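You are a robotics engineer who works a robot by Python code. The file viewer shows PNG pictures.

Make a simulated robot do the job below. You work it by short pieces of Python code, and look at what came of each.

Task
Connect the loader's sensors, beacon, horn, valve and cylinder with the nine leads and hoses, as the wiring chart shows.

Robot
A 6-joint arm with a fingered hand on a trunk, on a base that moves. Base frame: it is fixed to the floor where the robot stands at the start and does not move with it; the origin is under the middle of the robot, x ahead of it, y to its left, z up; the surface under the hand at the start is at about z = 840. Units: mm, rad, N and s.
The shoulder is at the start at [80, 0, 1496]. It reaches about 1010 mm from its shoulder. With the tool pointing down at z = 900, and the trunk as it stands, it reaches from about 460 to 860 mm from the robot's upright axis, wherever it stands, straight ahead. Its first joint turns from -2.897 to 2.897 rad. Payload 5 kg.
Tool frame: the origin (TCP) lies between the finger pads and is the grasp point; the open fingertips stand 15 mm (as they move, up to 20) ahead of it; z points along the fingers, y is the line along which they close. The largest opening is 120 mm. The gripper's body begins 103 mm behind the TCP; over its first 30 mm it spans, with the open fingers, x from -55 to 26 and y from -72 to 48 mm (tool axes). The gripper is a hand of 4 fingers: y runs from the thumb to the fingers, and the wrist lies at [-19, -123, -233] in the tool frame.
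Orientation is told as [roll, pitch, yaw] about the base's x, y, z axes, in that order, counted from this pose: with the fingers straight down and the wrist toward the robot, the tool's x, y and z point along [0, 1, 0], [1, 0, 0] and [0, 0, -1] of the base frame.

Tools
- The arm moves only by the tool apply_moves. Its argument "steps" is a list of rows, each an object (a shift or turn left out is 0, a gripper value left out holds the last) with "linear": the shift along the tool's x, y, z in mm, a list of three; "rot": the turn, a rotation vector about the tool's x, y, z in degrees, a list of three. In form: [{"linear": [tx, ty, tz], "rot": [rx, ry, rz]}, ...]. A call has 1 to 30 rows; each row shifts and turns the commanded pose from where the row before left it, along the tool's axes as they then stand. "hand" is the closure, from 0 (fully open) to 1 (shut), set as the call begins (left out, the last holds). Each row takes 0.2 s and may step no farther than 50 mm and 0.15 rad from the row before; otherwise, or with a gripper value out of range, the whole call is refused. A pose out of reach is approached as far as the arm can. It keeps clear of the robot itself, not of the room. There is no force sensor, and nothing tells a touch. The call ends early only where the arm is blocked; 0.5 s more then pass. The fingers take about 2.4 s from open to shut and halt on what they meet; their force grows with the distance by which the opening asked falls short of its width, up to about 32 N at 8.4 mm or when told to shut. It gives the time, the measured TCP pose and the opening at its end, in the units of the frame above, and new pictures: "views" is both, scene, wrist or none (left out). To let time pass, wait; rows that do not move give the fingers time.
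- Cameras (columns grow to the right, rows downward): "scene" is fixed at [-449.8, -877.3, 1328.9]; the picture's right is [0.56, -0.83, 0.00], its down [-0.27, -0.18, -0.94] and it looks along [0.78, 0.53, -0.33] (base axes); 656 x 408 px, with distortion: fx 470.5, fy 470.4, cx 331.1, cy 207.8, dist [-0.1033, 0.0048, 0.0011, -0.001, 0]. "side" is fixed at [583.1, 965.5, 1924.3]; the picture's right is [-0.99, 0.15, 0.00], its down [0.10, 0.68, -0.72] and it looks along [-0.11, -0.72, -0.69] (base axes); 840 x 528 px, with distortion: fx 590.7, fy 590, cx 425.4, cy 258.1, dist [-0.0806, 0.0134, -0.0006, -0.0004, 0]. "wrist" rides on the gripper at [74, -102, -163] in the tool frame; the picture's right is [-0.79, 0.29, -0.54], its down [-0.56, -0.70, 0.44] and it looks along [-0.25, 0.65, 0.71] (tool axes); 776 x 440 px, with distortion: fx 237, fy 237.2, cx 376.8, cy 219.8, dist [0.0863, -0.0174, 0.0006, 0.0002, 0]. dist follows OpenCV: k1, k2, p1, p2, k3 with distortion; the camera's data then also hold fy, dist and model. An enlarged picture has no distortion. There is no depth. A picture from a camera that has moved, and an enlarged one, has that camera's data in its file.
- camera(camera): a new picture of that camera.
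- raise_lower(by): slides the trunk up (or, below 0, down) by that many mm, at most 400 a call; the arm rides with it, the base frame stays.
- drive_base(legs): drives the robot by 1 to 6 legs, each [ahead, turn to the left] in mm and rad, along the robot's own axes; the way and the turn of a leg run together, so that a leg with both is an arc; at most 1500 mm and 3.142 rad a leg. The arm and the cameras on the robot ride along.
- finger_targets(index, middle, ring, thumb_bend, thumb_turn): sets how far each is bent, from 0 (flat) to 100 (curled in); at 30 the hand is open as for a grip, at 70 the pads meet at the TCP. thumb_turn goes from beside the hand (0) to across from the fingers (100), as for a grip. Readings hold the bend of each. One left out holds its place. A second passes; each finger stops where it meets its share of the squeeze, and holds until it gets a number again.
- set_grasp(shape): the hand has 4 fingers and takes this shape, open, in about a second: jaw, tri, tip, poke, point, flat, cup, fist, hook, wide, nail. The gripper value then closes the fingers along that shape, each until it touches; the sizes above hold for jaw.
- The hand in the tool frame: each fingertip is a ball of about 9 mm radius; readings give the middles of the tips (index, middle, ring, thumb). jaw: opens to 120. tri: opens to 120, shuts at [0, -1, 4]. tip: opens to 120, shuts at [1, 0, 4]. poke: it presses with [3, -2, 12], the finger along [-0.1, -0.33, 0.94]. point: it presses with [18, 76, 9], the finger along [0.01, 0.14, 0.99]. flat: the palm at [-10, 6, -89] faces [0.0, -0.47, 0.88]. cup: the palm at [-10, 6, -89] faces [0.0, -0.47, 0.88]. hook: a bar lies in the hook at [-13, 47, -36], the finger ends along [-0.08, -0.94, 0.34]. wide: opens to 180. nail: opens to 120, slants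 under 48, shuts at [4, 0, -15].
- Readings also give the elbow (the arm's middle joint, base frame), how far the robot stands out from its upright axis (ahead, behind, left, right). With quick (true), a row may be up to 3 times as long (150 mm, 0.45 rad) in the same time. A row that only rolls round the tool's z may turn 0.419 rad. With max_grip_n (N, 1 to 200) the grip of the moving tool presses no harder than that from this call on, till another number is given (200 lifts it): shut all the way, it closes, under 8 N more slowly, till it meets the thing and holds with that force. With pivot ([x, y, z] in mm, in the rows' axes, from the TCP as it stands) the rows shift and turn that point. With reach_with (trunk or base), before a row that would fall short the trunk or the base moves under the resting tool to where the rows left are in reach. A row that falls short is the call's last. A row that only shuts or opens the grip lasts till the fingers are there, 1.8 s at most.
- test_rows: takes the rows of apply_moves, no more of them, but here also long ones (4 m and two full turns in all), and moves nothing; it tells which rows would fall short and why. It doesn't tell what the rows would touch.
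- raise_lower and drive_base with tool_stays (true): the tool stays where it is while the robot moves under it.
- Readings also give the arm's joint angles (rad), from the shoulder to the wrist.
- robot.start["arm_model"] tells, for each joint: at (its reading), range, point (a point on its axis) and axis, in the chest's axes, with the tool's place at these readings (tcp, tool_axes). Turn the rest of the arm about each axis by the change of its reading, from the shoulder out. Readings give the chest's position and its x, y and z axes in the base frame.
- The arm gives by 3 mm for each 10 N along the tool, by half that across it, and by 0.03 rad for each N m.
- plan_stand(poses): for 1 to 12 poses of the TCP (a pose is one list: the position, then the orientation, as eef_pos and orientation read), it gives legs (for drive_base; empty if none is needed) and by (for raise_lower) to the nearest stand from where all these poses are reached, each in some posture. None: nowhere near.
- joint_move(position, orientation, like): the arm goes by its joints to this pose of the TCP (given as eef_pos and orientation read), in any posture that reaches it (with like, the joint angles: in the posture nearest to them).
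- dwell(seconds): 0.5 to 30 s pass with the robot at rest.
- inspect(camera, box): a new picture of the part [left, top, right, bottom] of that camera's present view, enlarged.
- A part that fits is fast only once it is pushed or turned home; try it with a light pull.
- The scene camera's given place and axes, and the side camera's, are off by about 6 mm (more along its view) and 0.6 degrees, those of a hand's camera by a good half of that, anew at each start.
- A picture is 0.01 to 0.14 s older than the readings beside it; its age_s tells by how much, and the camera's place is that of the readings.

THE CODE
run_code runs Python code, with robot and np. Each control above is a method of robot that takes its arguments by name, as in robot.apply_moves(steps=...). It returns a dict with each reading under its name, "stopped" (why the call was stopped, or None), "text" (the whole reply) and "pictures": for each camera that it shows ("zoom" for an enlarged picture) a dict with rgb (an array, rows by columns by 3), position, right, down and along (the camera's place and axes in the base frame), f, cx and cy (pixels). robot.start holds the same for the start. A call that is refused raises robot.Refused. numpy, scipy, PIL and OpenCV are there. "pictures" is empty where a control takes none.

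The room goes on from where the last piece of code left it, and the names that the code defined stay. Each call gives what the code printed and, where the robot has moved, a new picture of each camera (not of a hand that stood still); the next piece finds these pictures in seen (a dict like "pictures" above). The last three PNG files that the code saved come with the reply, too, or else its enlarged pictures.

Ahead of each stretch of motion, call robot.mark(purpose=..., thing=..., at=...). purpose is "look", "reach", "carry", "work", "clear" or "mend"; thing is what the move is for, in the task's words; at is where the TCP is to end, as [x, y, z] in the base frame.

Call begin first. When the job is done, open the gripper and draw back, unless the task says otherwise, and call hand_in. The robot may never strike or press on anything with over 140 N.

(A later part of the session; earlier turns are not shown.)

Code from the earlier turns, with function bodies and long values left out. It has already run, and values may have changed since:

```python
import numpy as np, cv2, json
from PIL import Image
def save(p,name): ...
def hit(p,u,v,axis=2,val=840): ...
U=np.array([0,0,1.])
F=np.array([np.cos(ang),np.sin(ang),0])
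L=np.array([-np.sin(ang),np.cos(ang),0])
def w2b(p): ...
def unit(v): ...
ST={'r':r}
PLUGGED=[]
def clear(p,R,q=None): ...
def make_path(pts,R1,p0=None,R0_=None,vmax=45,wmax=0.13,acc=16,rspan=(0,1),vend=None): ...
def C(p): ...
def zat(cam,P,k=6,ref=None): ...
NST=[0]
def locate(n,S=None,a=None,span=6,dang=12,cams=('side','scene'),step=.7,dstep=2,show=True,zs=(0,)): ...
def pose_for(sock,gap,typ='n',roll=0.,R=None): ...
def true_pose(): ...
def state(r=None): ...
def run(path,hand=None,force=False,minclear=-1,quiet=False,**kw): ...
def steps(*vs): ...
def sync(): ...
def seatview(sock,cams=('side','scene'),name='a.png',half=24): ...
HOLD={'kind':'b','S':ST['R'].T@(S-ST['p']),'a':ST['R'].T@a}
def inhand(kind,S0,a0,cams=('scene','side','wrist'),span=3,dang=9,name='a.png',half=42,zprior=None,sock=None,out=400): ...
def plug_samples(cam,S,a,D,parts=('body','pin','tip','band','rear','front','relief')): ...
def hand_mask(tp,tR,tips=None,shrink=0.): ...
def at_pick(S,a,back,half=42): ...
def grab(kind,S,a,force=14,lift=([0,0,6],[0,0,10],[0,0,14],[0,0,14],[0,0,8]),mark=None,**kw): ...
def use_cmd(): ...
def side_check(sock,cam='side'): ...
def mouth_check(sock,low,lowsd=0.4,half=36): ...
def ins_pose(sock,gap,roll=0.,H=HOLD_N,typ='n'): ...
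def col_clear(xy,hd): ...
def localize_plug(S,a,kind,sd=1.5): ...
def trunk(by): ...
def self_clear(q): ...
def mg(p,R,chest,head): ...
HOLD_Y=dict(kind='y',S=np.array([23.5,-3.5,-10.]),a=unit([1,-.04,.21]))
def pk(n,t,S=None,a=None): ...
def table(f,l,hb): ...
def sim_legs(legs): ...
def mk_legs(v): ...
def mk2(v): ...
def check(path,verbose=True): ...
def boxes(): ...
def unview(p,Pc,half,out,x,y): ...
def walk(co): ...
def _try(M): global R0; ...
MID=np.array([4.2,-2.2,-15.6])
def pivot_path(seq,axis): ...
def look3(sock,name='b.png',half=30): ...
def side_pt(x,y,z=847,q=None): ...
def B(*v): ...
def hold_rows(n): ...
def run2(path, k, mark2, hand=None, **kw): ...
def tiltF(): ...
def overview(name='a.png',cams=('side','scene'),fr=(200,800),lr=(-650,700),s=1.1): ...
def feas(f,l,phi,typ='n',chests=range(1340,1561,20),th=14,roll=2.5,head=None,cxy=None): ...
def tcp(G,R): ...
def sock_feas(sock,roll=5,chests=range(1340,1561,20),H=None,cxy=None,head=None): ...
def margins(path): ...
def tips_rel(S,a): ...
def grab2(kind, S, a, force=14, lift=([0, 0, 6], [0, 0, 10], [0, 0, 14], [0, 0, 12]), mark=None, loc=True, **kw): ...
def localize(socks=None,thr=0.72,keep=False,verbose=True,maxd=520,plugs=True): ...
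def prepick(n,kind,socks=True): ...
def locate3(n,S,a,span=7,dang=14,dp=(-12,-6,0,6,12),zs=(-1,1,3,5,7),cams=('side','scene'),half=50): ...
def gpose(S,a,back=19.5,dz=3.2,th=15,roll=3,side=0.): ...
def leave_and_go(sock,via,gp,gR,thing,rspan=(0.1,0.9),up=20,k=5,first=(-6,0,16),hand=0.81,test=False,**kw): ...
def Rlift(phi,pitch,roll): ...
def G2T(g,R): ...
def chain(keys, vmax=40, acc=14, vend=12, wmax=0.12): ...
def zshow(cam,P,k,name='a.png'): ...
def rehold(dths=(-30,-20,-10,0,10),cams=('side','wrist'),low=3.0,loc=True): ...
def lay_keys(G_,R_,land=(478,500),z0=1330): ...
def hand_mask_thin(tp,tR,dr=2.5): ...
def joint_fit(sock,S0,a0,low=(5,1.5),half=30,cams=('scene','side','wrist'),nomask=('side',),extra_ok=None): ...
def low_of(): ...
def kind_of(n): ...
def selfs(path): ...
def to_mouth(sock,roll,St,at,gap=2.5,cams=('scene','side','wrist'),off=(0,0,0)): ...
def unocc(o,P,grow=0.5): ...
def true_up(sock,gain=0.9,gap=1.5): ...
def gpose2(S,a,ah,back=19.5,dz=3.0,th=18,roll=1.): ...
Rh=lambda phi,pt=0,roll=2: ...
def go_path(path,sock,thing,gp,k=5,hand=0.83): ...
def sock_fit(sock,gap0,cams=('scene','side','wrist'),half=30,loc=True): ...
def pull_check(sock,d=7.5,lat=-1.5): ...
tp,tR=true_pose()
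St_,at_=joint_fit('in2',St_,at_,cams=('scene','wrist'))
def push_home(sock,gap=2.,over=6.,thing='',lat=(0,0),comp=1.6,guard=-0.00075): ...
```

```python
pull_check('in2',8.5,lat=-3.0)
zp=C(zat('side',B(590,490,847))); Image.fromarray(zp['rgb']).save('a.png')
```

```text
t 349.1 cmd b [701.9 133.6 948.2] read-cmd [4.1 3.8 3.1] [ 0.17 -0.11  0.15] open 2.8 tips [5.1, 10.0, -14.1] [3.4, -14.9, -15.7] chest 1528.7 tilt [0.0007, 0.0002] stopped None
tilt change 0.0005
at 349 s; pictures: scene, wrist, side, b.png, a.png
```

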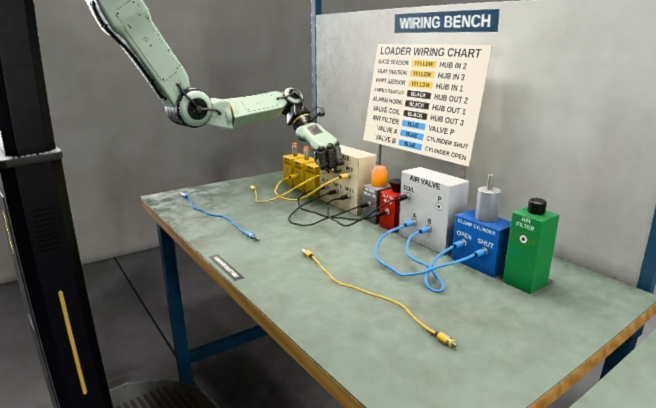

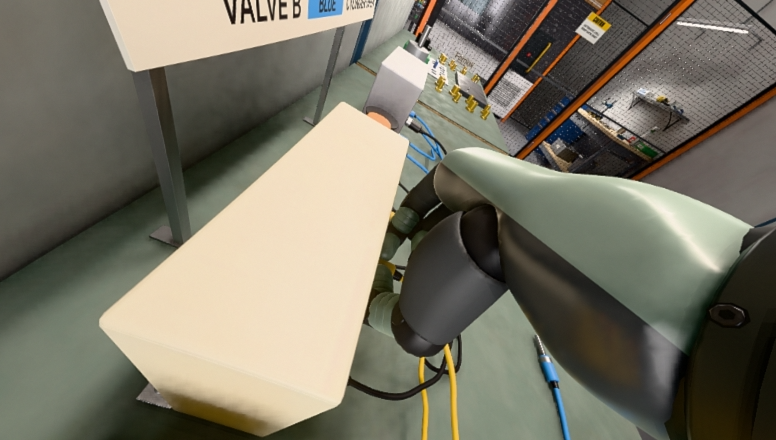

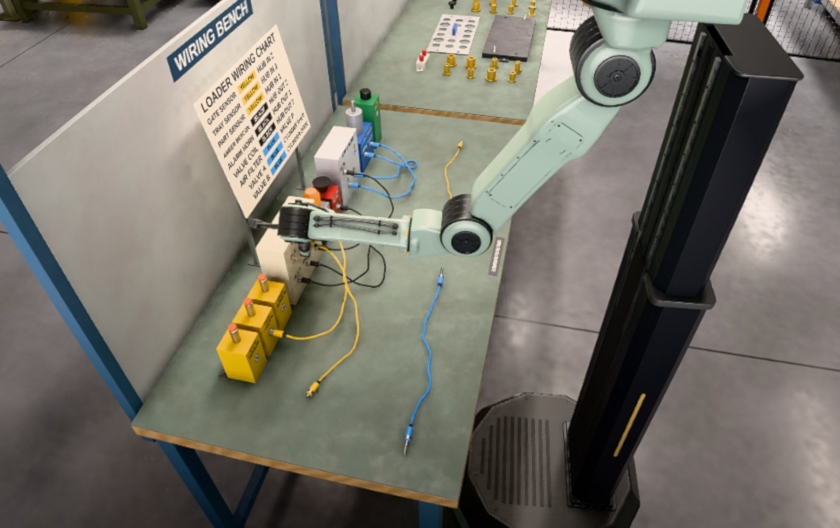

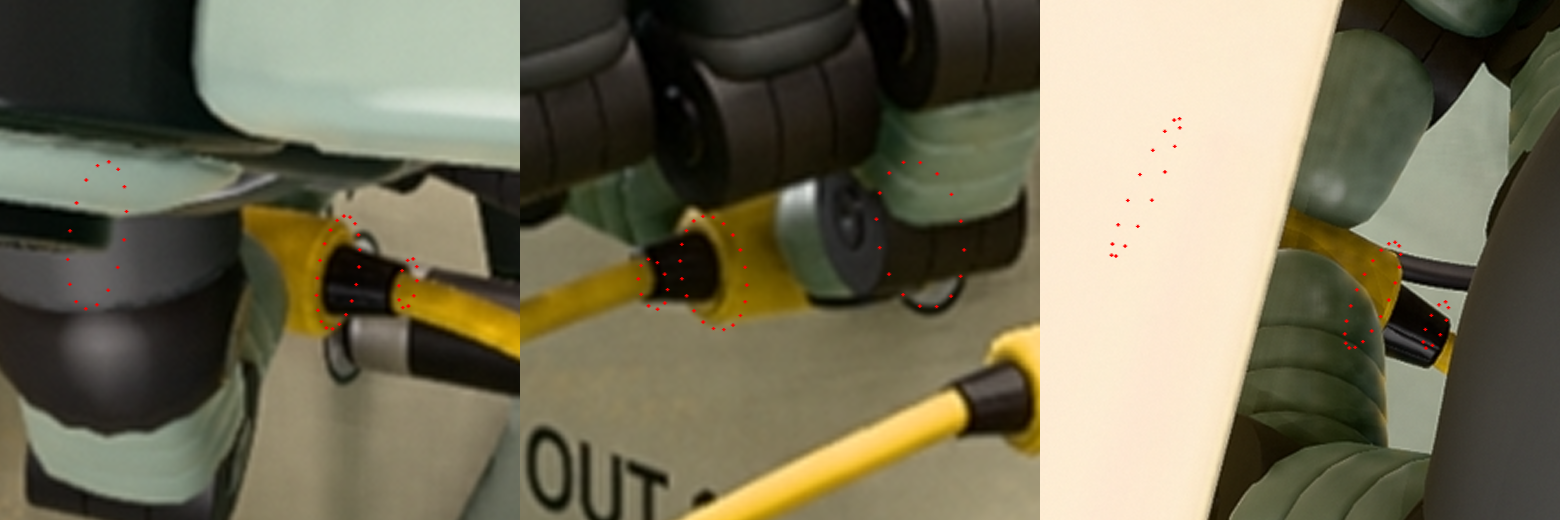

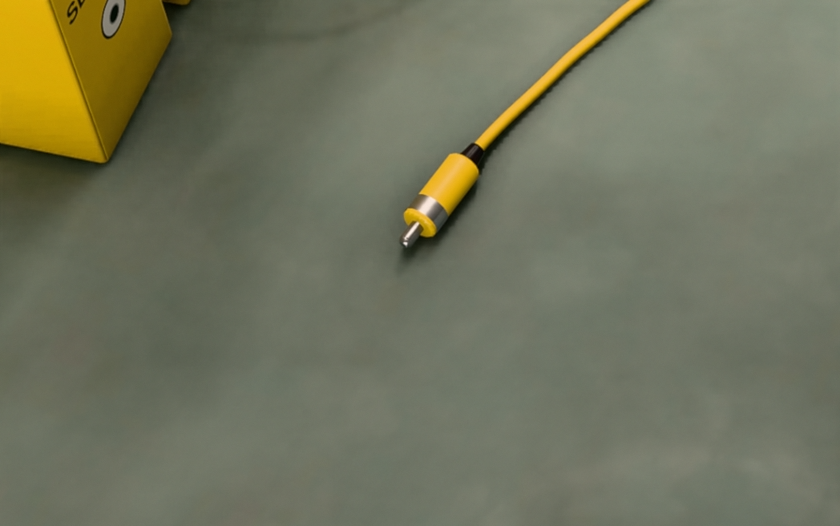

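```python
PLUGGED.append('in2')
S0=hit(zp,418,223,2,847); T0_=hit(zp,464,164,2,847)
S_,a_=locate('Y2R',S=S0,a=unit(S0-T0_),span=5,dang=8)
Hs={'kind':'y','S':np.array([22.7,-3.6,-6.0]),'a':unit(np.array([np.cos(np.radians(19)),-0.05,np.sin(np.radians(19))]))}
for roll in (4,8,12,16):
    p1,R1=ins_pose('gate',-20,roll,H=Hs); p2,R2=ins_pose('gate',-10,roll,H=Hs)
    print(roll,[round(mg(p1,R1,np.r_[ST['chest'][:2],z],ST['head']),2) for z in (1470,1490,1510,1529)],clear(p2,R2)[:3])
```

```text
Y2R score 8.29 S [597.7 477.  847. ] dir 75.8 pitch 0.2 rms 0.64 [62, 60]
4 [np.float64(0.41), np.float64(0.32), np.float64(0.17), -1] [(11.9, 'sens', 'iDIP'), (13.2, 'plug_tray', 'iDIP'), (33.9, 'stalk', 'iDIP')]
8 [np.float64(0.41), np.float64(0.43), np.float64(0.32), np.float64(0.17)] [(11.9, 'sens', 'iDIP'), (12.2, 'plug_tray', 'iPIP'), (33.9, 'stalk', 'iDIP')]
12 [np.float64(0.41), np.float64(0.47), np.float64(0.42), np.float64(0.31)] [(7.9, 'plug_tray', 'iPIP'), (11.9, 'sens', 'iDIP'), (33.9, 'stalk', 'iDIP')]
16 [np.float64(0.42), np.float64(0.48), np.float64(0.51), np.float64(0.41)] [(3.7, 'plug_tray', 'iPIP'), (11.9, 'sens', 'iDIP'), (33.9, 'stalk', 'iDIP')]
at 349 s; pictures: loc.png
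```

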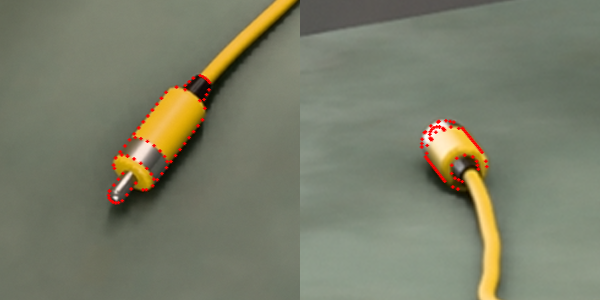

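```python
import inspect as _ins
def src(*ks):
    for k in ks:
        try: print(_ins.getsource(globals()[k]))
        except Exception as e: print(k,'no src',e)
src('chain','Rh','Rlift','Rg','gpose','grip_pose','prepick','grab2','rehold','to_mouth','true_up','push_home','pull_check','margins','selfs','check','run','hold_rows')
```

```text
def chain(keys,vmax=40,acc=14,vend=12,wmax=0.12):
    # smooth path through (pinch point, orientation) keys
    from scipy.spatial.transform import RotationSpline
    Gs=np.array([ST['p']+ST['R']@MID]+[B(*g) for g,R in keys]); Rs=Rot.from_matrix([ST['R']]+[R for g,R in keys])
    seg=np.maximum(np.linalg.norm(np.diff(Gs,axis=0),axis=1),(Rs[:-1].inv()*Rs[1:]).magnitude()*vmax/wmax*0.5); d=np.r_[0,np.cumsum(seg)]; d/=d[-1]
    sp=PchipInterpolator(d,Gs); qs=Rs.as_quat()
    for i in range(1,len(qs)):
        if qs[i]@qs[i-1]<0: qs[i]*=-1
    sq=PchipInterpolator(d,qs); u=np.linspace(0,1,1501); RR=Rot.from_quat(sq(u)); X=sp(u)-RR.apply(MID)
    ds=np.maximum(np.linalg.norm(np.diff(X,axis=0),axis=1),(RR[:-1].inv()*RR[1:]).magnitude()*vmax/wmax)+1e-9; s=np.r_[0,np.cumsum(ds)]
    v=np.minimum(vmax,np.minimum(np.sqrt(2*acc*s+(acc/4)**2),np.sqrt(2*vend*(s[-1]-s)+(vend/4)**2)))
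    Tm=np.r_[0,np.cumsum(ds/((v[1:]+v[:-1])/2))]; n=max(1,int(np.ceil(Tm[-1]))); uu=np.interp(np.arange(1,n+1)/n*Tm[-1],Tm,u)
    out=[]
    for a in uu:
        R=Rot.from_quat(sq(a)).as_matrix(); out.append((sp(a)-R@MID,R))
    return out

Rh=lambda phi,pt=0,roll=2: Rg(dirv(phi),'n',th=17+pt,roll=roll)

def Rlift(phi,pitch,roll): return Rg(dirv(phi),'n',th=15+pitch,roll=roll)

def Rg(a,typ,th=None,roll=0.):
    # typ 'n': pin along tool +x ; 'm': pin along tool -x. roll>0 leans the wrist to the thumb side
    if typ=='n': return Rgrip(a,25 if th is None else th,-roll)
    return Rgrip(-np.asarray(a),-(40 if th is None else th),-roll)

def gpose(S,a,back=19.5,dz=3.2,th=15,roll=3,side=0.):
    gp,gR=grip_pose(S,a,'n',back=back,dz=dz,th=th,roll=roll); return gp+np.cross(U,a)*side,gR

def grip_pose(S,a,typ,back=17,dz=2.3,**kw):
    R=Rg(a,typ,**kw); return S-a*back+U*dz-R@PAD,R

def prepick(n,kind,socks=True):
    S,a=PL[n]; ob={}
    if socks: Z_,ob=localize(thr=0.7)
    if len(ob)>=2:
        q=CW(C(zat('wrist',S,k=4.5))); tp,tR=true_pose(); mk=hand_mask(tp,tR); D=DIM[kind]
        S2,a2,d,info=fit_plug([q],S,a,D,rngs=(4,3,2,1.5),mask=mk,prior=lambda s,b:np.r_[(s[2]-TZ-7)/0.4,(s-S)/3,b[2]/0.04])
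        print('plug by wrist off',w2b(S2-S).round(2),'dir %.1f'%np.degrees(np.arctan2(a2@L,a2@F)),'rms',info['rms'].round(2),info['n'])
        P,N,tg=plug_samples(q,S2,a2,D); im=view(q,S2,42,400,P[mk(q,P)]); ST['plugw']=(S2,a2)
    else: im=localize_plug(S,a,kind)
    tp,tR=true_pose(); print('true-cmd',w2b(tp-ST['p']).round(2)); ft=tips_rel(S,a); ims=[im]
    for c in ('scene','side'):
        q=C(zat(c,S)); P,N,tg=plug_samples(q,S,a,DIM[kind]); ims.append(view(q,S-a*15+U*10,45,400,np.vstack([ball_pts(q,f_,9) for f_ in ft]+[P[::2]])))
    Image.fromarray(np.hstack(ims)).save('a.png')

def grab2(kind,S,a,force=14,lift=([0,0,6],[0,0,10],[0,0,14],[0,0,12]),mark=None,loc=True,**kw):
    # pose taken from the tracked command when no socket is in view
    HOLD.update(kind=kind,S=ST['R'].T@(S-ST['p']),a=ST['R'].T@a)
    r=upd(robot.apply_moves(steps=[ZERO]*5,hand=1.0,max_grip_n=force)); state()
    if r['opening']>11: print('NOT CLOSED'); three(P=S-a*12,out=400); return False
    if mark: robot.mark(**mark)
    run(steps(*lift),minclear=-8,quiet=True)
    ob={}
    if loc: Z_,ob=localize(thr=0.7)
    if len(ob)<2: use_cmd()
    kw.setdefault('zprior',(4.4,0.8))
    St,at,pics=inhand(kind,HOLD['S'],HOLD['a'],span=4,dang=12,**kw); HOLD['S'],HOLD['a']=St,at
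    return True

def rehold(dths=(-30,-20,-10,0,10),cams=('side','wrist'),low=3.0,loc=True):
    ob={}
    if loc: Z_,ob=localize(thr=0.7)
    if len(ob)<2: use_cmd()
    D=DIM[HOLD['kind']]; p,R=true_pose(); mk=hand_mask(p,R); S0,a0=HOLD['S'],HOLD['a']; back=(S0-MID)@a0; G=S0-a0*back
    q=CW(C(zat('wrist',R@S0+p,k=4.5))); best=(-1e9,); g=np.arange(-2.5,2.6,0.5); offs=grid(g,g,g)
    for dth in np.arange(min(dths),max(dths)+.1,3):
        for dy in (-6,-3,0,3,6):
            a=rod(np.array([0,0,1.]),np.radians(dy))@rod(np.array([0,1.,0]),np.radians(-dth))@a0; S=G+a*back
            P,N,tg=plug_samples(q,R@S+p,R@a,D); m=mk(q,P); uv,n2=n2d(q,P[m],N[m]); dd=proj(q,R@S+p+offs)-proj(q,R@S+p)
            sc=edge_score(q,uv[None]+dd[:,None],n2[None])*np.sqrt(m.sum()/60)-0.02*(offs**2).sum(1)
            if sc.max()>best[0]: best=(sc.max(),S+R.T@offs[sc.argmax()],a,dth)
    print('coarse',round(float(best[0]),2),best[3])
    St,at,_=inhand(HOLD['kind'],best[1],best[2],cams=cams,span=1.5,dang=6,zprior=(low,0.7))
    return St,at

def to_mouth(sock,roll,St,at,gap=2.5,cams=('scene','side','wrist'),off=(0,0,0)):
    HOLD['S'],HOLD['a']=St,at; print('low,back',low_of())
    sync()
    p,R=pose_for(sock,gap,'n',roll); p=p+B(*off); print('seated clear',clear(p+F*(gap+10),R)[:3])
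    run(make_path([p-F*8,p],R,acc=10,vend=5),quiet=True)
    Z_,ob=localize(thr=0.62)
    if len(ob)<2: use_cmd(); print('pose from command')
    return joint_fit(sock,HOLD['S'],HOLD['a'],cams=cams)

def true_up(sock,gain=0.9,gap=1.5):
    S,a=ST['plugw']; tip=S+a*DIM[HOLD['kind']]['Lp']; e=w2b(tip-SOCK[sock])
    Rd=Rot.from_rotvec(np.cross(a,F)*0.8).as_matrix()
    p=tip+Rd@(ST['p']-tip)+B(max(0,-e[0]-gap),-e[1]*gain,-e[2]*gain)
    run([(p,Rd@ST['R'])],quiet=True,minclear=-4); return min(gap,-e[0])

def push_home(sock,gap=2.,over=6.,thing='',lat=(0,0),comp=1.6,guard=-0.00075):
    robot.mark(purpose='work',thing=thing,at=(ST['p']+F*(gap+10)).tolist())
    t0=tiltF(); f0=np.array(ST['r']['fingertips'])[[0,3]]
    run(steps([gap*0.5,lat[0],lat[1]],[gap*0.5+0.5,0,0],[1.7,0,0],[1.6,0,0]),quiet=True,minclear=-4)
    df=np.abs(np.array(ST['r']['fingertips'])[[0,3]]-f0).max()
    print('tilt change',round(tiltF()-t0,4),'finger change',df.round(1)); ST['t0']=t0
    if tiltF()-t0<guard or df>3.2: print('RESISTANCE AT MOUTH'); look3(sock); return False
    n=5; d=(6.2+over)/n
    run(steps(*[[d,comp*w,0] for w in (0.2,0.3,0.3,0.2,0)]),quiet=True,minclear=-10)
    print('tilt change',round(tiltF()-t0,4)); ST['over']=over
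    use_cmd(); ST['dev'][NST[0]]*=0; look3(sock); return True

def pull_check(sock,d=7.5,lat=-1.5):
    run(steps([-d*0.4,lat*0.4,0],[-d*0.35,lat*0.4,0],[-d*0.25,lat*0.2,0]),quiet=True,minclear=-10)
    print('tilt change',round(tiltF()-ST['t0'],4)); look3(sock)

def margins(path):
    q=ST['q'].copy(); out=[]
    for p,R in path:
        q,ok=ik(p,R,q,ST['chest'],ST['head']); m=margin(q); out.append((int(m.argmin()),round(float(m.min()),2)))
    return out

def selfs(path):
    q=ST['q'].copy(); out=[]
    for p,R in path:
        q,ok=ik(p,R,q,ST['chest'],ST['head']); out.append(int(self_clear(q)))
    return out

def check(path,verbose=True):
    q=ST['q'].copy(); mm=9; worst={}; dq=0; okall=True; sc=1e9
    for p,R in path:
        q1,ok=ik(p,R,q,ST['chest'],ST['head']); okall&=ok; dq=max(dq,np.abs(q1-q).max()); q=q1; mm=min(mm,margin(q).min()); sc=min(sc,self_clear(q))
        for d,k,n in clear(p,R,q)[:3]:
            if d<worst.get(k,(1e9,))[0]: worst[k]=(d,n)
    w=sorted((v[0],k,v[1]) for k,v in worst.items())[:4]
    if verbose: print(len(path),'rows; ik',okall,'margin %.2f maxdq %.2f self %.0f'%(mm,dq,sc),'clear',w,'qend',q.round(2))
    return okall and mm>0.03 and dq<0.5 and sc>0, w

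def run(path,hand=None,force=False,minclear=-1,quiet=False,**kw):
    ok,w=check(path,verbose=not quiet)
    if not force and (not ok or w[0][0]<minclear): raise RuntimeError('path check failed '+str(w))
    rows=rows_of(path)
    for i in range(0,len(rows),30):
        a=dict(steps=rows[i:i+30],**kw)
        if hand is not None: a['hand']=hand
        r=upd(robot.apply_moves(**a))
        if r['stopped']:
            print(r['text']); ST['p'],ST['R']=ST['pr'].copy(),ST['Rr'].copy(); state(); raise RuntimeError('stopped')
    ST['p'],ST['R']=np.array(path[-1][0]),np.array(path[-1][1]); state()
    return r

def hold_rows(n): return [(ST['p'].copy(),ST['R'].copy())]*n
at 349 s; pictures: none, as the robot has not moved
```

```python
overview('a.png')
save(C(robot.camera(camera='side')['pictures']['side']) if False else robot.camera(camera='side')['pictures']['side'],'b.png')
state(); print(ST['q'].round(2), w2b(ST['chest']), np.degrees(ST['head']-np.arctan2(F[1],F[0])))
print(HOLD, HOLD_Y)
```

```text
t 349.1 cmd b [701.9 133.6 948.2] read-cmd [4.1 3.8 3.1] [ 0.17 -0.11  0.15] open 2.8 tips [5.1, 10.0, -14.1] [3.4, -14.9, -15.7] chest 1528.7 tilt [0.0007, 0.0002] stopped None
[-0.03  0.44  1.2  -0.78 -1.61  1.76] [  27.78409975  202.12769182 1528.7       ] 6.532885149065727
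{'kind': 'y', 'S': array([23.50094891, -3.20111196, -6.53567132]), 'a': array([ 0.9864858 , -0.03536996,  0.15998354])} {'kind': 'y', 'S': array([ 23.5,  -3.5, -10. ]), 'a': array([ 0.9779045 , -0.03911618,  0.20535995])}
at 349 s; pictures: a.png, b.png
```

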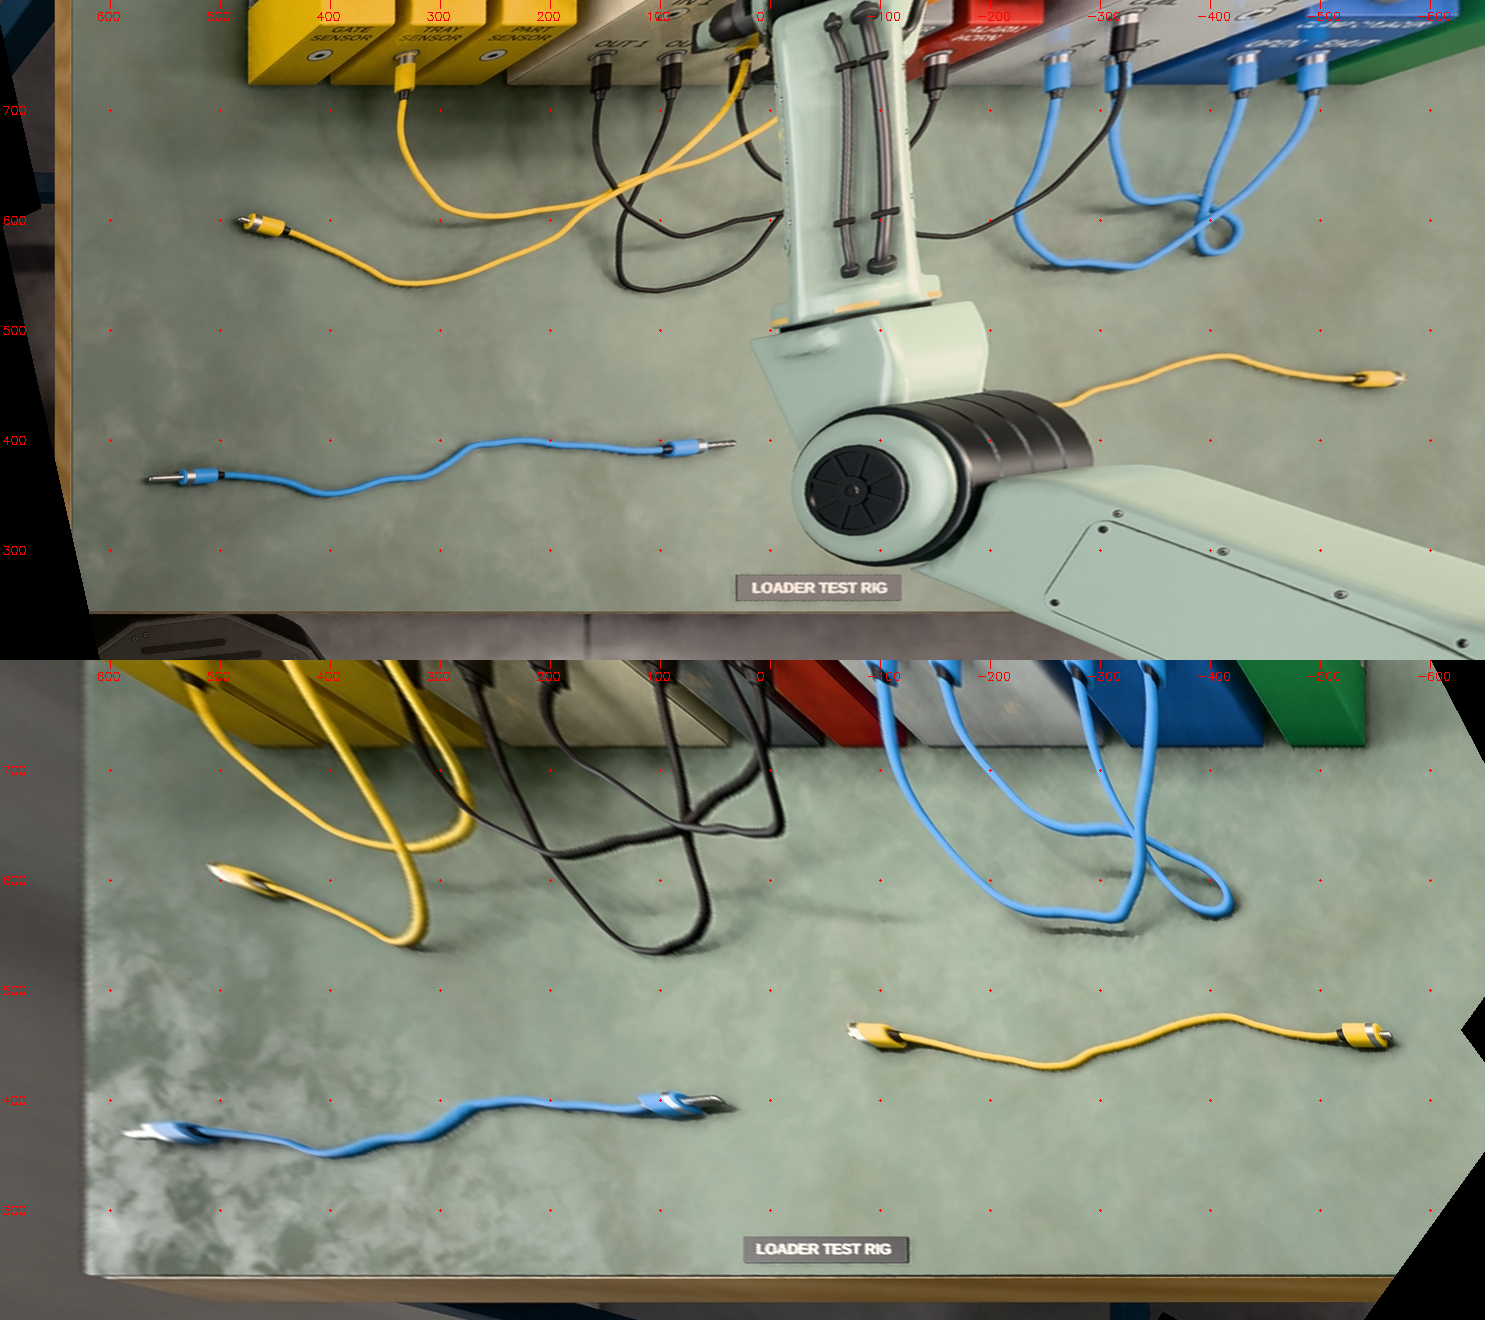

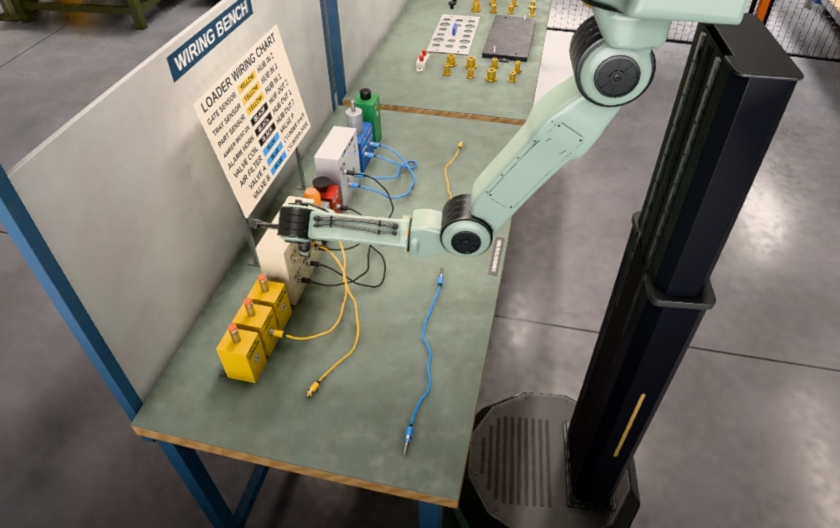

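```python
S_,a_=locate('Y2R',span=3,dang=6)
b=w2b(S_); phi=np.degrees(np.arctan2(a_@L,a_@F))
print(feas(b[0],b[1],phi,th=20,chests=range(1450,1561,20)))
for r_ in (4,7,10,12): print(r_,sock_feas('gate',r_,chests=range(1450,1561,20)), clear(*ins_pose('gate',-10,r_,H=HOLD_Y))[:3])
gp,gR=gpose(S_,a_,19.8,2.6,20,2.5)
G0=w2b(ST['p']+ST['R']@MID); Gp=w2b(gp+gR@MID)
print(G0,Gp)
keys=[((G0+[-8,0,17]),ST['R']),((G0+[-35,25,55]),Rh(8,0,-3)),((630,300,1010),Rh(40,0,2)),((598,430,960),Rh(70,2,2.5)),(Gp+[0,0,50],gR),(Gp+[0,0,20],gR)]
path=hold_rows(2)+chain(keys,vmax=45,acc=16,vend=10,wmax=0.13)
check(path); print(margins(path)); print(selfs(path))
print([tuple(w2b(p+R@MID).round(0)) for p,R in path])
```

```text
Y2R score 8.2 S [597.6 477.  847. ] dir 76.0 pitch 0.1 rms 0.7 [64, 60]
1450:0.90 1470:0.96 1490:1.02 1510:1.09 1530:1.05 1550:0.98
4 1450:0.19 1470:0.24 1490:0.19 1510:-1.00 1530:-1.00 1550:-1.00 [(8.8, 'sens', 'iPIP'), (13.1, 'plug_tray', 'iDIP'), (30.8, 'stalk', 'iPIP')]
7 1450:0.20 1470:0.25 1490:0.30 1510:0.15 1530:-1.00 1550:-1.00 [(8.8, 'sens', 'iPIP'), (12.0, 'plug_tray', 'iPIP'), (30.8, 'stalk', 'iPIP')]
10 1450:0.20 1470:0.25 1490:0.31 1510:0.27 1530:-1.00 1550:-1.00 [(8.8, 'plug_tray', 'iPIP'), (8.8, 'sens', 'iPIP'), (30.8, 'stalk', 'iPIP')]
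12 1450:0.21 1470:0.26 1490:0.32 1510:0.33 1530:0.18 1550:-1.00 [(6.7, 'plug_tray', 'iPIP'), (8.8, 'sens', 'iPIP'), (30.8, 'stalk', 'iPIP')]
[703.41579425 137.71900797 963.94990787] [592.28466802 458.10294032 849.62818455]
19 rows; ik True margin 0.34 maxdq 0.17 self 98 clear [(3.1, 'plug_in2', 'mDIP'), (3.6, 'plug_in3', 'iDIP'), (7.9, 'hub', 'iPIP'), (20.0, 'table', 'ttip')] qend [-0.39  0.02  1.48 -0.33 -0.8   1.  ]
[(4, 0.41), (4, 0.41), (4, 0.38), (4, 0.34), (4, 0.36), (4, 0.39), (4, 0.43), (4, 0.48), (4, 0.52), (4, 0.57), (4, 0.62), (4, 0.68), (2, 0.71), (2, 0.75), (2, 0.83), (2, 0.92), (2, 1.01), (2, 1.06), (2, 1.08)]
[182, 182, 179, 170, 158, 145, 136, 127, 120, 114, 108, 104, 101, 99, 98, 99, 100, 101, 101]
[(np.float64(703.0), np.float64(138.0), np.float64(964.0)), (np.float64(703.0), np.float64(138.0), np.float64(964.0)), (np.float64(699.0), np.float64(137.0), np.float64(974.0)), (np.float64(688.0), np.float64(141.0), np.float64(994.0)), (np.float64(678.0), np.float64(149.0), np.float64(1009.0)), (np.float64(668.0), np.float64(163.0), np.float64(1019.0)), (np.float64(659.0), np.float64(191.0), np.float64(1018.0)), (np.float64(650.0), np.float64(221.0), np.float64(1017.0)), (np.float64(642.0), np.float64(252.0), np.float64(1015.0)), (np.float64(634.0), np.float64(285.0), np.float64(1012.0)), (np.float64(626.0), np.float64(317.0), np.float64(1008.0)), (np.float64(618.0), np.float64(348.0), np.float64(1000.0)), (np.float64(610.0), np.float64(379.0), np.float64(990.0)), (np.float64(603.0), np.float64(409.0), np.float64(975.0)), (np.float64(596.0), np.float64(439.0), np.float64(950.0)), (np.float64(593.0), np.float64(455.0), np.float64(919.0)), (np.float64(592.0), np.float64(458.0), np.float64(893.0)), (np.float64(592.0), np.float64(458.0), np.float64(877.0)), (np.float64(592.0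), np.float64(458.0), np.float64(870.0))]
at 349 s; pictures: loc.png
```

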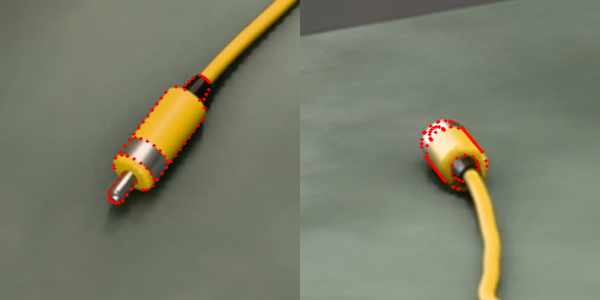

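```python
ch=range(1450,1561,20)
print('Y3L',feas(455,-88,90,th=20,chests=ch))
for r_ in (-7,-4,0,4): print('in1',r_,sock_feas('in1',r_,chests=ch), clear(*ins_pose('in1',-10,r_,H=HOLD_Y))[:3])
for r_ in (0,4,7,10,14): print('part',r_,sock_feas('part',r_,chests=ch), clear(*ins_pose('part',-10,r_,H=HOLD_Y))[:3])
for g,R in [((540,548,1320),Rlift(35,60,30)),((540,548,1298),Rlift(35,60,30)),((520,300,1320),Rlift(35,60,30))]:
    print(g,' '.join('%d:%.2f'%(z,mg(G2T(g,R),R,np.r_[ST['chest'][:2],z],ST['head'])) for z in ch))
for f_,l_ in ((520,450),(560,450),(600,500),(520,520)):
    print(f_,l_,feas(f_,l_,85,th=20,chests=ch))
```

```text
Y3L 1450:0.45 1470:0.50 1490:0.54 1510:0.59 1530:0.64 1550:0.66
in1 -7 1450:0.16 1470:0.20 1490:0.24 1510:0.28 1530:0.32 1550:0.36 [(2.6, 'plug_in2', 'iDIP'), (8.8, 'hub', 'iPIP'), (21.8, 'sens', 'tIP')]
in1 -4 1450:0.16 1470:0.20 1490:0.24 1510:0.28 1530:0.32 1550:0.36 [(0.8, 'plug_in2', 'iDIP'), (8.8, 'hub', 'iPIP'), (23.2, 'sens', 'tIP')]
in1 0 1450:0.15 1470:0.19 1490:0.23 1510:0.28 1530:0.32 1550:0.37 [(-1.0, 'plug_in2', 'iDIP'), (8.8, 'hub', 'iPIP'), (25.2, 'sens', 'tIP')]
in1 4 1450:0.14 1470:0.18 1490:0.23 1510:0.27 1530:0.32 1550:0.37 [(-1.8, 'plug_in2', 'iDIP'), (8.8, 'hub', 'iPIP'), (27.5, 'sens', 'tIP')]
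part 0 1450:0.21 1470:0.25 1490:0.30 1510:0.35 1530:0.40 1550:0.35 [(10.1, 'hub', 'iPIP'), (10.6, 'sens', 'tIP'), (12.0, 'plug_tray', 'tIP')]
part 4 1450:0.21 1470:0.26 1490:0.31 1510:0.36 1530:0.41 1550:0.44 [(9.5, 'hub', 'iPIP'), (10.6, 'sens', 'tIP'), (12.6, 'plug_tray', 'tIP')]
part 7 1450:0.22 1470:0.27 1490:0.31 1510:0.37 1530:0.42 1550:0.47 [(9.2, 'hub', 'iPIP'), (10.6, 'sens', 'tIP'), (13.3, 'plug_tray', 'tIP')]
part 10 1450:0.22 1470:0.27 1490:0.32 1510:0.37 1530:0.43 1550:0.48 [(9.0, 'hub', 'iPIP'), (10.6, 'sens', 'tIP'), (14.4, 'plug_tray', 'tIP')]
part 14 1450:0.23 1470:0.28 1490:0.33 1510:0.38 1530:0.44 1550:0.49 [(8.9, 'hub', 'iPIP'), (10.6, 'sens', 'tIP'), (16.3, 'plug_tray', 'tIP')]
(540, 548, 1320) 1450:0.32 1470:0.35 1490:0.38 1510:0.41 1530:0.44 1550:0.48
(540, 548, 1298) 1450:0.35 1470:0.38 1490:0.41 1510:0.45 1530:0.49 1550:0.53
(520, 300, 1320) 1450:-0.16 1470:-0.12 1490:-0.24 1510:-0.39 1530:-0.51 1550:-0.61
520 450 1450:0.70 1470:0.76 1490:0.82 1510:0.89 1530:0.96 1550:1.00
560 450 1450:0.79 1470:0.85 1490:0.91 1510:0.97 1530:1.05 1550:1.09
600 500 1450:0.94 1470:1.00 1490:1.06 1510:1.08 1530:1.01 1550:0.93
520 520 1450:0.79 1470:0.85 1490:0.91 1510:0.98 1530:1.05 1550:1.09
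at 349 s; pictures: none, as the robot has not moved
```

```python
keys=[((G0+[-8,0,17]),ST['R']),((G0+[-35,25,55]),Rh(8,0,-3)),((630,300,1010),Rh(40,0,2)),((598,430,965),Rh(70,2,2.5)),(Gp+[0,0,70],gR),(Gp+[0,0,50],gR)]
path=hold_rows(2)+chain(keys,vmax=45,acc=16,vend=12,wmax=0.13)
check(path)
go_path(path,'in2','free end of the yellow lead, for GATE SENSOR',gp,hand=0.845)
trunk(-30)
prepick('Y2R','y')
```

```text
18 rows; ik True margin 0.34 maxdq 0.17 self 99 clear [(3.1, 'plug_in2', 'mDIP'), (3.6, 'plug_in3', 'iDIP'), (7.9, 'hub', 'iPIP'), (50.0, 'table', 'ttip')] qend [-0.39  0.01  1.58 -0.3  -0.88  0.96]
t 351.4 cmd b [678.  146.5 993.2] read-cmd [-2.1  2.4  2.6] [-0.09  0.15 -0.27] open 19.7 tips [3.8, 19.1, -14.3] [3.1, -20.4, -17.0] chest 1528.3 tilt [-0.0004, -0.0001] stopped None
t 354.5 cmd b [595.4 458.7 883.6] read-cmd [1.4 2.  2.1] [ 0.06  0.02 -0.09] open 24.8 tips [3.9, 21.8, -14.0] [3.3, -22.0, -17.3] chest 1529.5 tilt [0.0001, 0.0001] stopped None
t 355.5 cmd b [595.4 458.7 853.6] read-cmd [0.7 0.7 1.3] [ 0.06  0.02 -0.09] open 24.8 tips [3.9, 21.8, -14.0] [3.3, -22.0, -17.3] chest 1500.5 tilt [-0.0001, 0.0] stopped None
loc dev b [-0.25 -0.37 -0.29] [-0.    0.01 -0.01] {'gate': (0.89, 0.0)} plugs {} missed []
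plug seen off by [-0.37  0.33  1.04] rms 0.79 [45]
true-cmd [0.93 0.59 0.75]
tips rel plug (back,left,up): [[18.6, -24.2, 22.9], [20.2, 19.7, 23.8]]
at 355 s; pictures: scene, wrist, side, a.png
```

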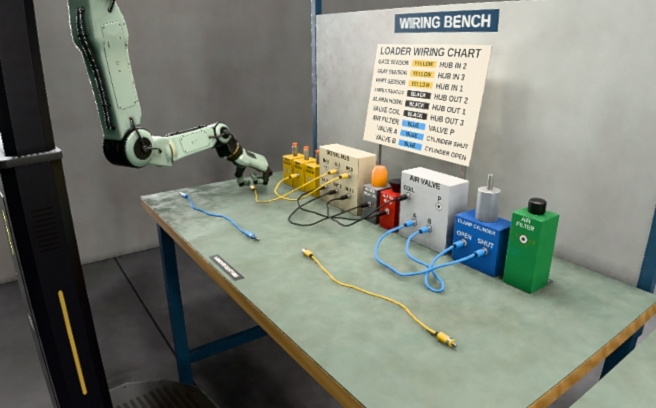

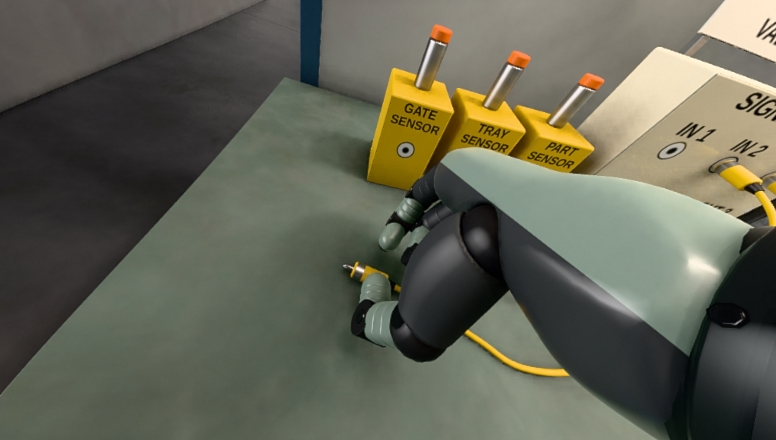

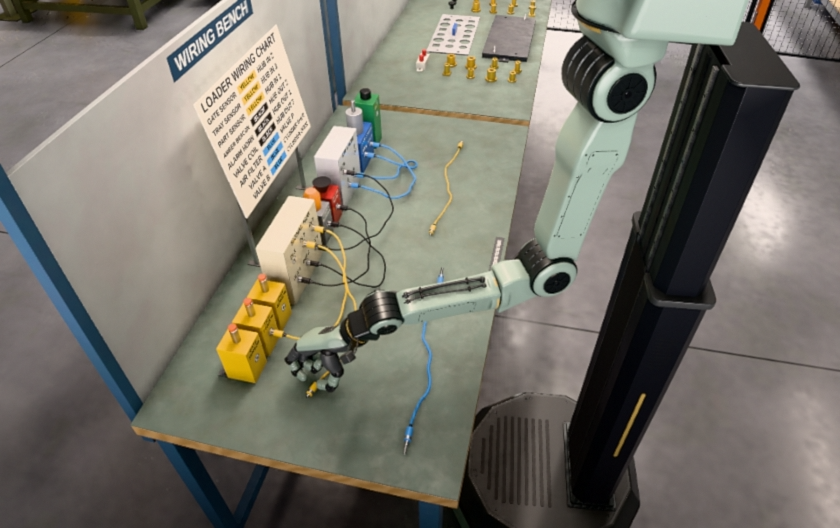

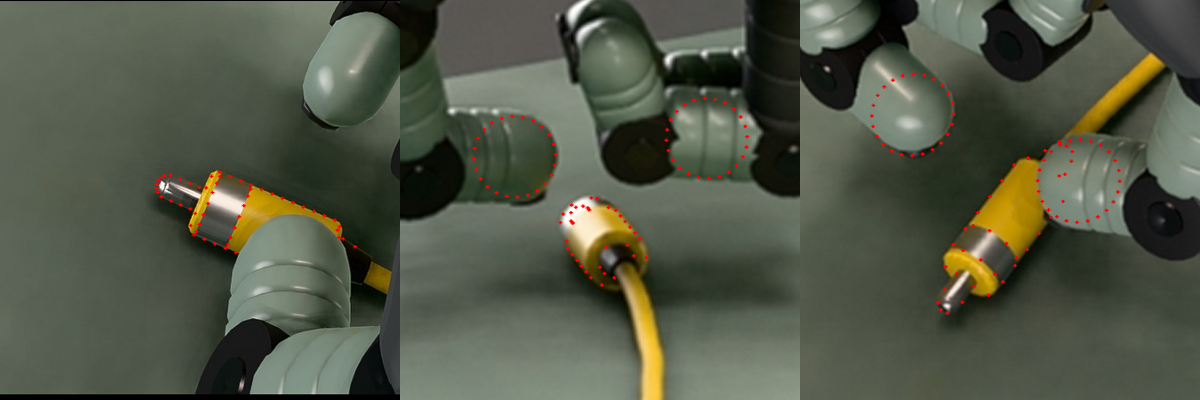

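```python
sync()
run(make_path([gp+U*8,gp],gR,acc=10,vend=6),minclear=-3,quiet=True)
ok=grab2('y',S_,a_,14,lift=([0,0,6],[1,0,10],[3,-1,14],[4,-2,12]),mark=dict(purpose='carry',thing='yellow lead, plug to GATE SENSOR',at=ins_pose('gate',25,7,H=HOLD_Y)[0].tolist()),zprior=(3.2,1.2))
print(low_of())
```

```text
true-cmd [0.93 0.59 0.75] [ 0.  -0.1 -0.1]
t 356.3 cmd b [595.4 458.7 833.6] read-cmd [0.6 0.7 3. ] [ 0.06  0.02 -0.09] open 25.0 tips [3.9, 21.8, -14.0] [3.3, -22.0, -17.3] chest 1500.6 tilt [0.0, 0.0] stopped None
t 358.4 cmd b [595.4 458.7 833.6] read-cmd [0.4 0.6 3. ] [ 0.05 -0.03 -0.32] open 5.9 tips [4.8, 9.9, -15.0] [3.8, -16.1, -17.5] chest 1500.6 tilt [0.0, 0.0] stopped None
t 359.7 cmd b [603.4 455.7 875.6] read-cmd [1.1 0.1 0.7] [ 0.05 -0.03 -0.32] open 5.9 tips [4.8, 9.9, -15.0] [3.8, -16.1, -17.5] chest 1500.5 tilt [0.0, 0.0] stopped None
loc dev b [ 0.38 -0.77  0.81] [-0.01 -0.02 -0.01] {'gate': (0.89, 0.1)} plugs {} missed []
in hand: back 19.5 low 2.19 y -2.88 theta 21.2 yaw -3.4 rms 0.83 ['scene', 'side', 'wrist'] [10, 43, 43] sd [0.07 0.09 0.16] [0.24 0.33]
(2.19, 19.5)
at 360 s; pictures: scene, wrist, side, a.png
```

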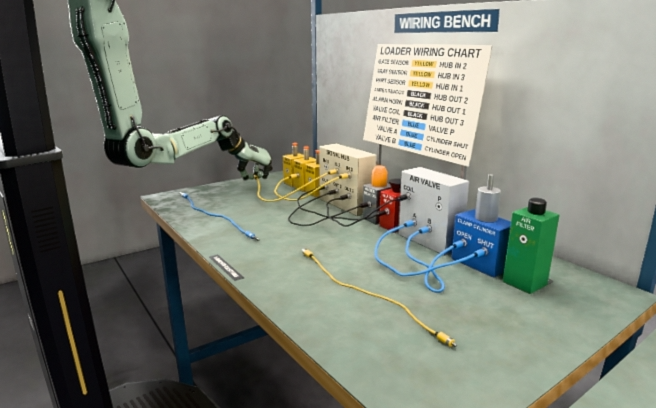

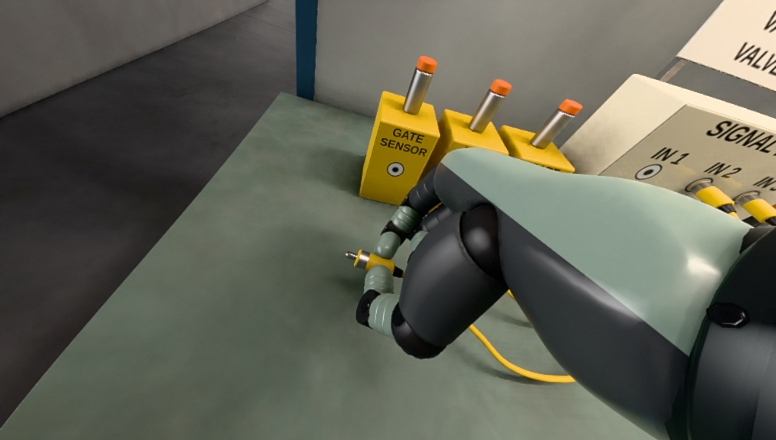

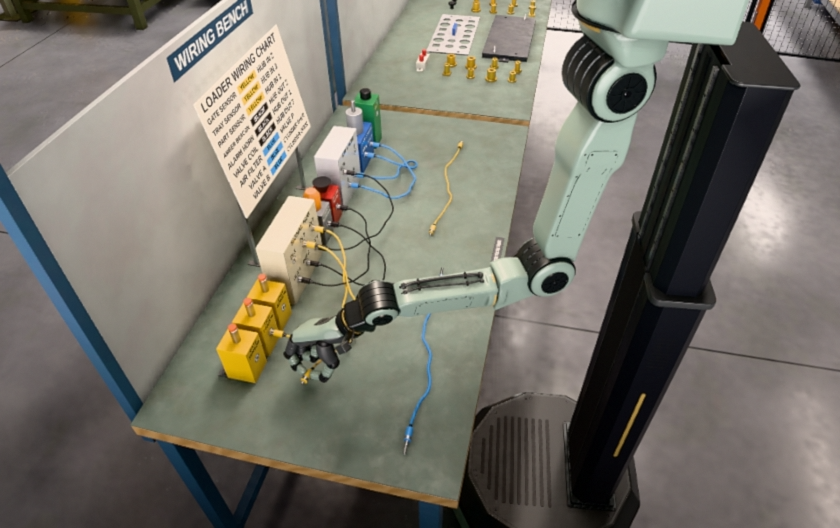

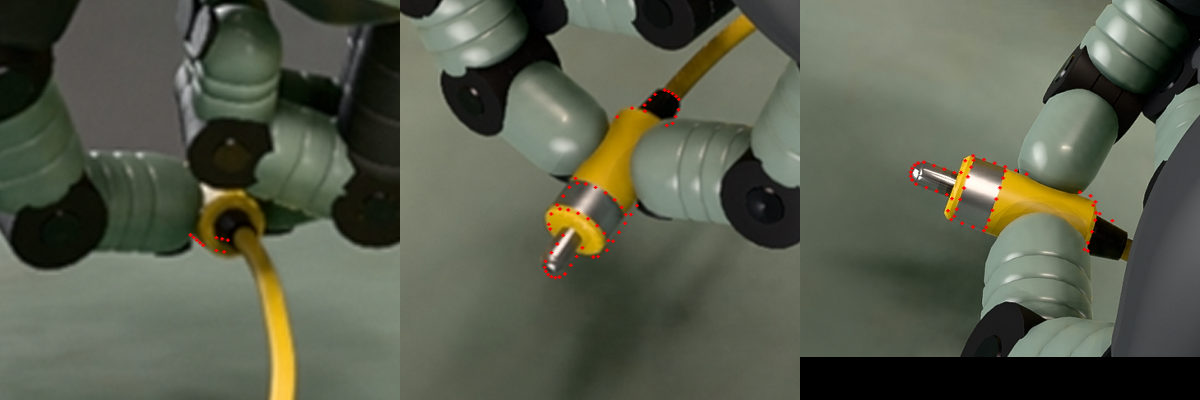

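```python
ROLL=7
p_,R_=pose_for('gate',25,'n',ROLL)
Gs=w2b(p_+R_@MID); G0=w2b(ST['p']+ST['R']@MID); print(G0,Gs)
path=chain([(Gs,R_)],vmax=40,acc=14,vend=10,wmax=0.13)
check(path); print(margins(path))
print('seated',clear(p_+F*37,R_)[:3], mg(p_+F*43,R_,ST['chest'],ST['head']))
run(path,max_grip_n=21,quiet=True)
St_,at_=rehold((-15,-10,0,10),low=2.3,cams=('wrist',))
joint_fit('gate',St_,at_)
```

```text
[600.28466802 455.10294032 891.62818455] [668.86519791 442.30090619 897.01216454]
14 rows; ik True margin 0.40 maxdq 0.16 self 103 clear [(19.4, 'plug_tray', 'iDIP'), (42.2, 'table', 'ttip'), (46.1, 'sens', 'itip')] qend [-0.5   0.53  0.97 -0.61 -1.61  2.4 ]
[(2, 0.94), (2, 0.96), (4, 0.97), (4, 0.91), (4, 0.83), (4, 0.76), (4, 0.68), (4, 0.61), (4, 0.55), (4, 0.49), (4, 0.45), (4, 0.42), (4, 0.41), (4, 0.4)]
seated [(9.1, 'sens', 'itip'), (12.4, 'plug_tray', 'iPIP'), (31.1, 'stalk', 'itip')] 0.35944648183612316
t 362.7 cmd b [670.4 442.  880.8] read-cmd [0.4 1.8 0. ] [-0.16  0.25  0.13] open 3.7 tips [5.2, 9.7, -14.4] [2.2, -15.6, -16.1] chest 1500.6 tilt [0.0002, 0.0] stopped None
loc dev b [-0.1  -1.86  0.52] [-0.03 -0.    0.03] {'gate': (0.76, 0.3)} plugs {'tray': (0.59, 0.94)} missed ['part', 'in1']
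coarse 3.44 -3.0
in hand: back 20.3 low 2.87 y -4.04 theta 18.9 yaw 0.2 rms 0.78 ['wrist'] [53] sd [0.1  0.17 0.43] [0.29 0.59]
theta 18.8 yaw -0.0 rms 0.7 [3, 8, 51] tip-socket [-24.87  -0.59   0.02] axis L -3.4 U 1.6
at 363 s; pictures: scene, wrist, side, a.png
```

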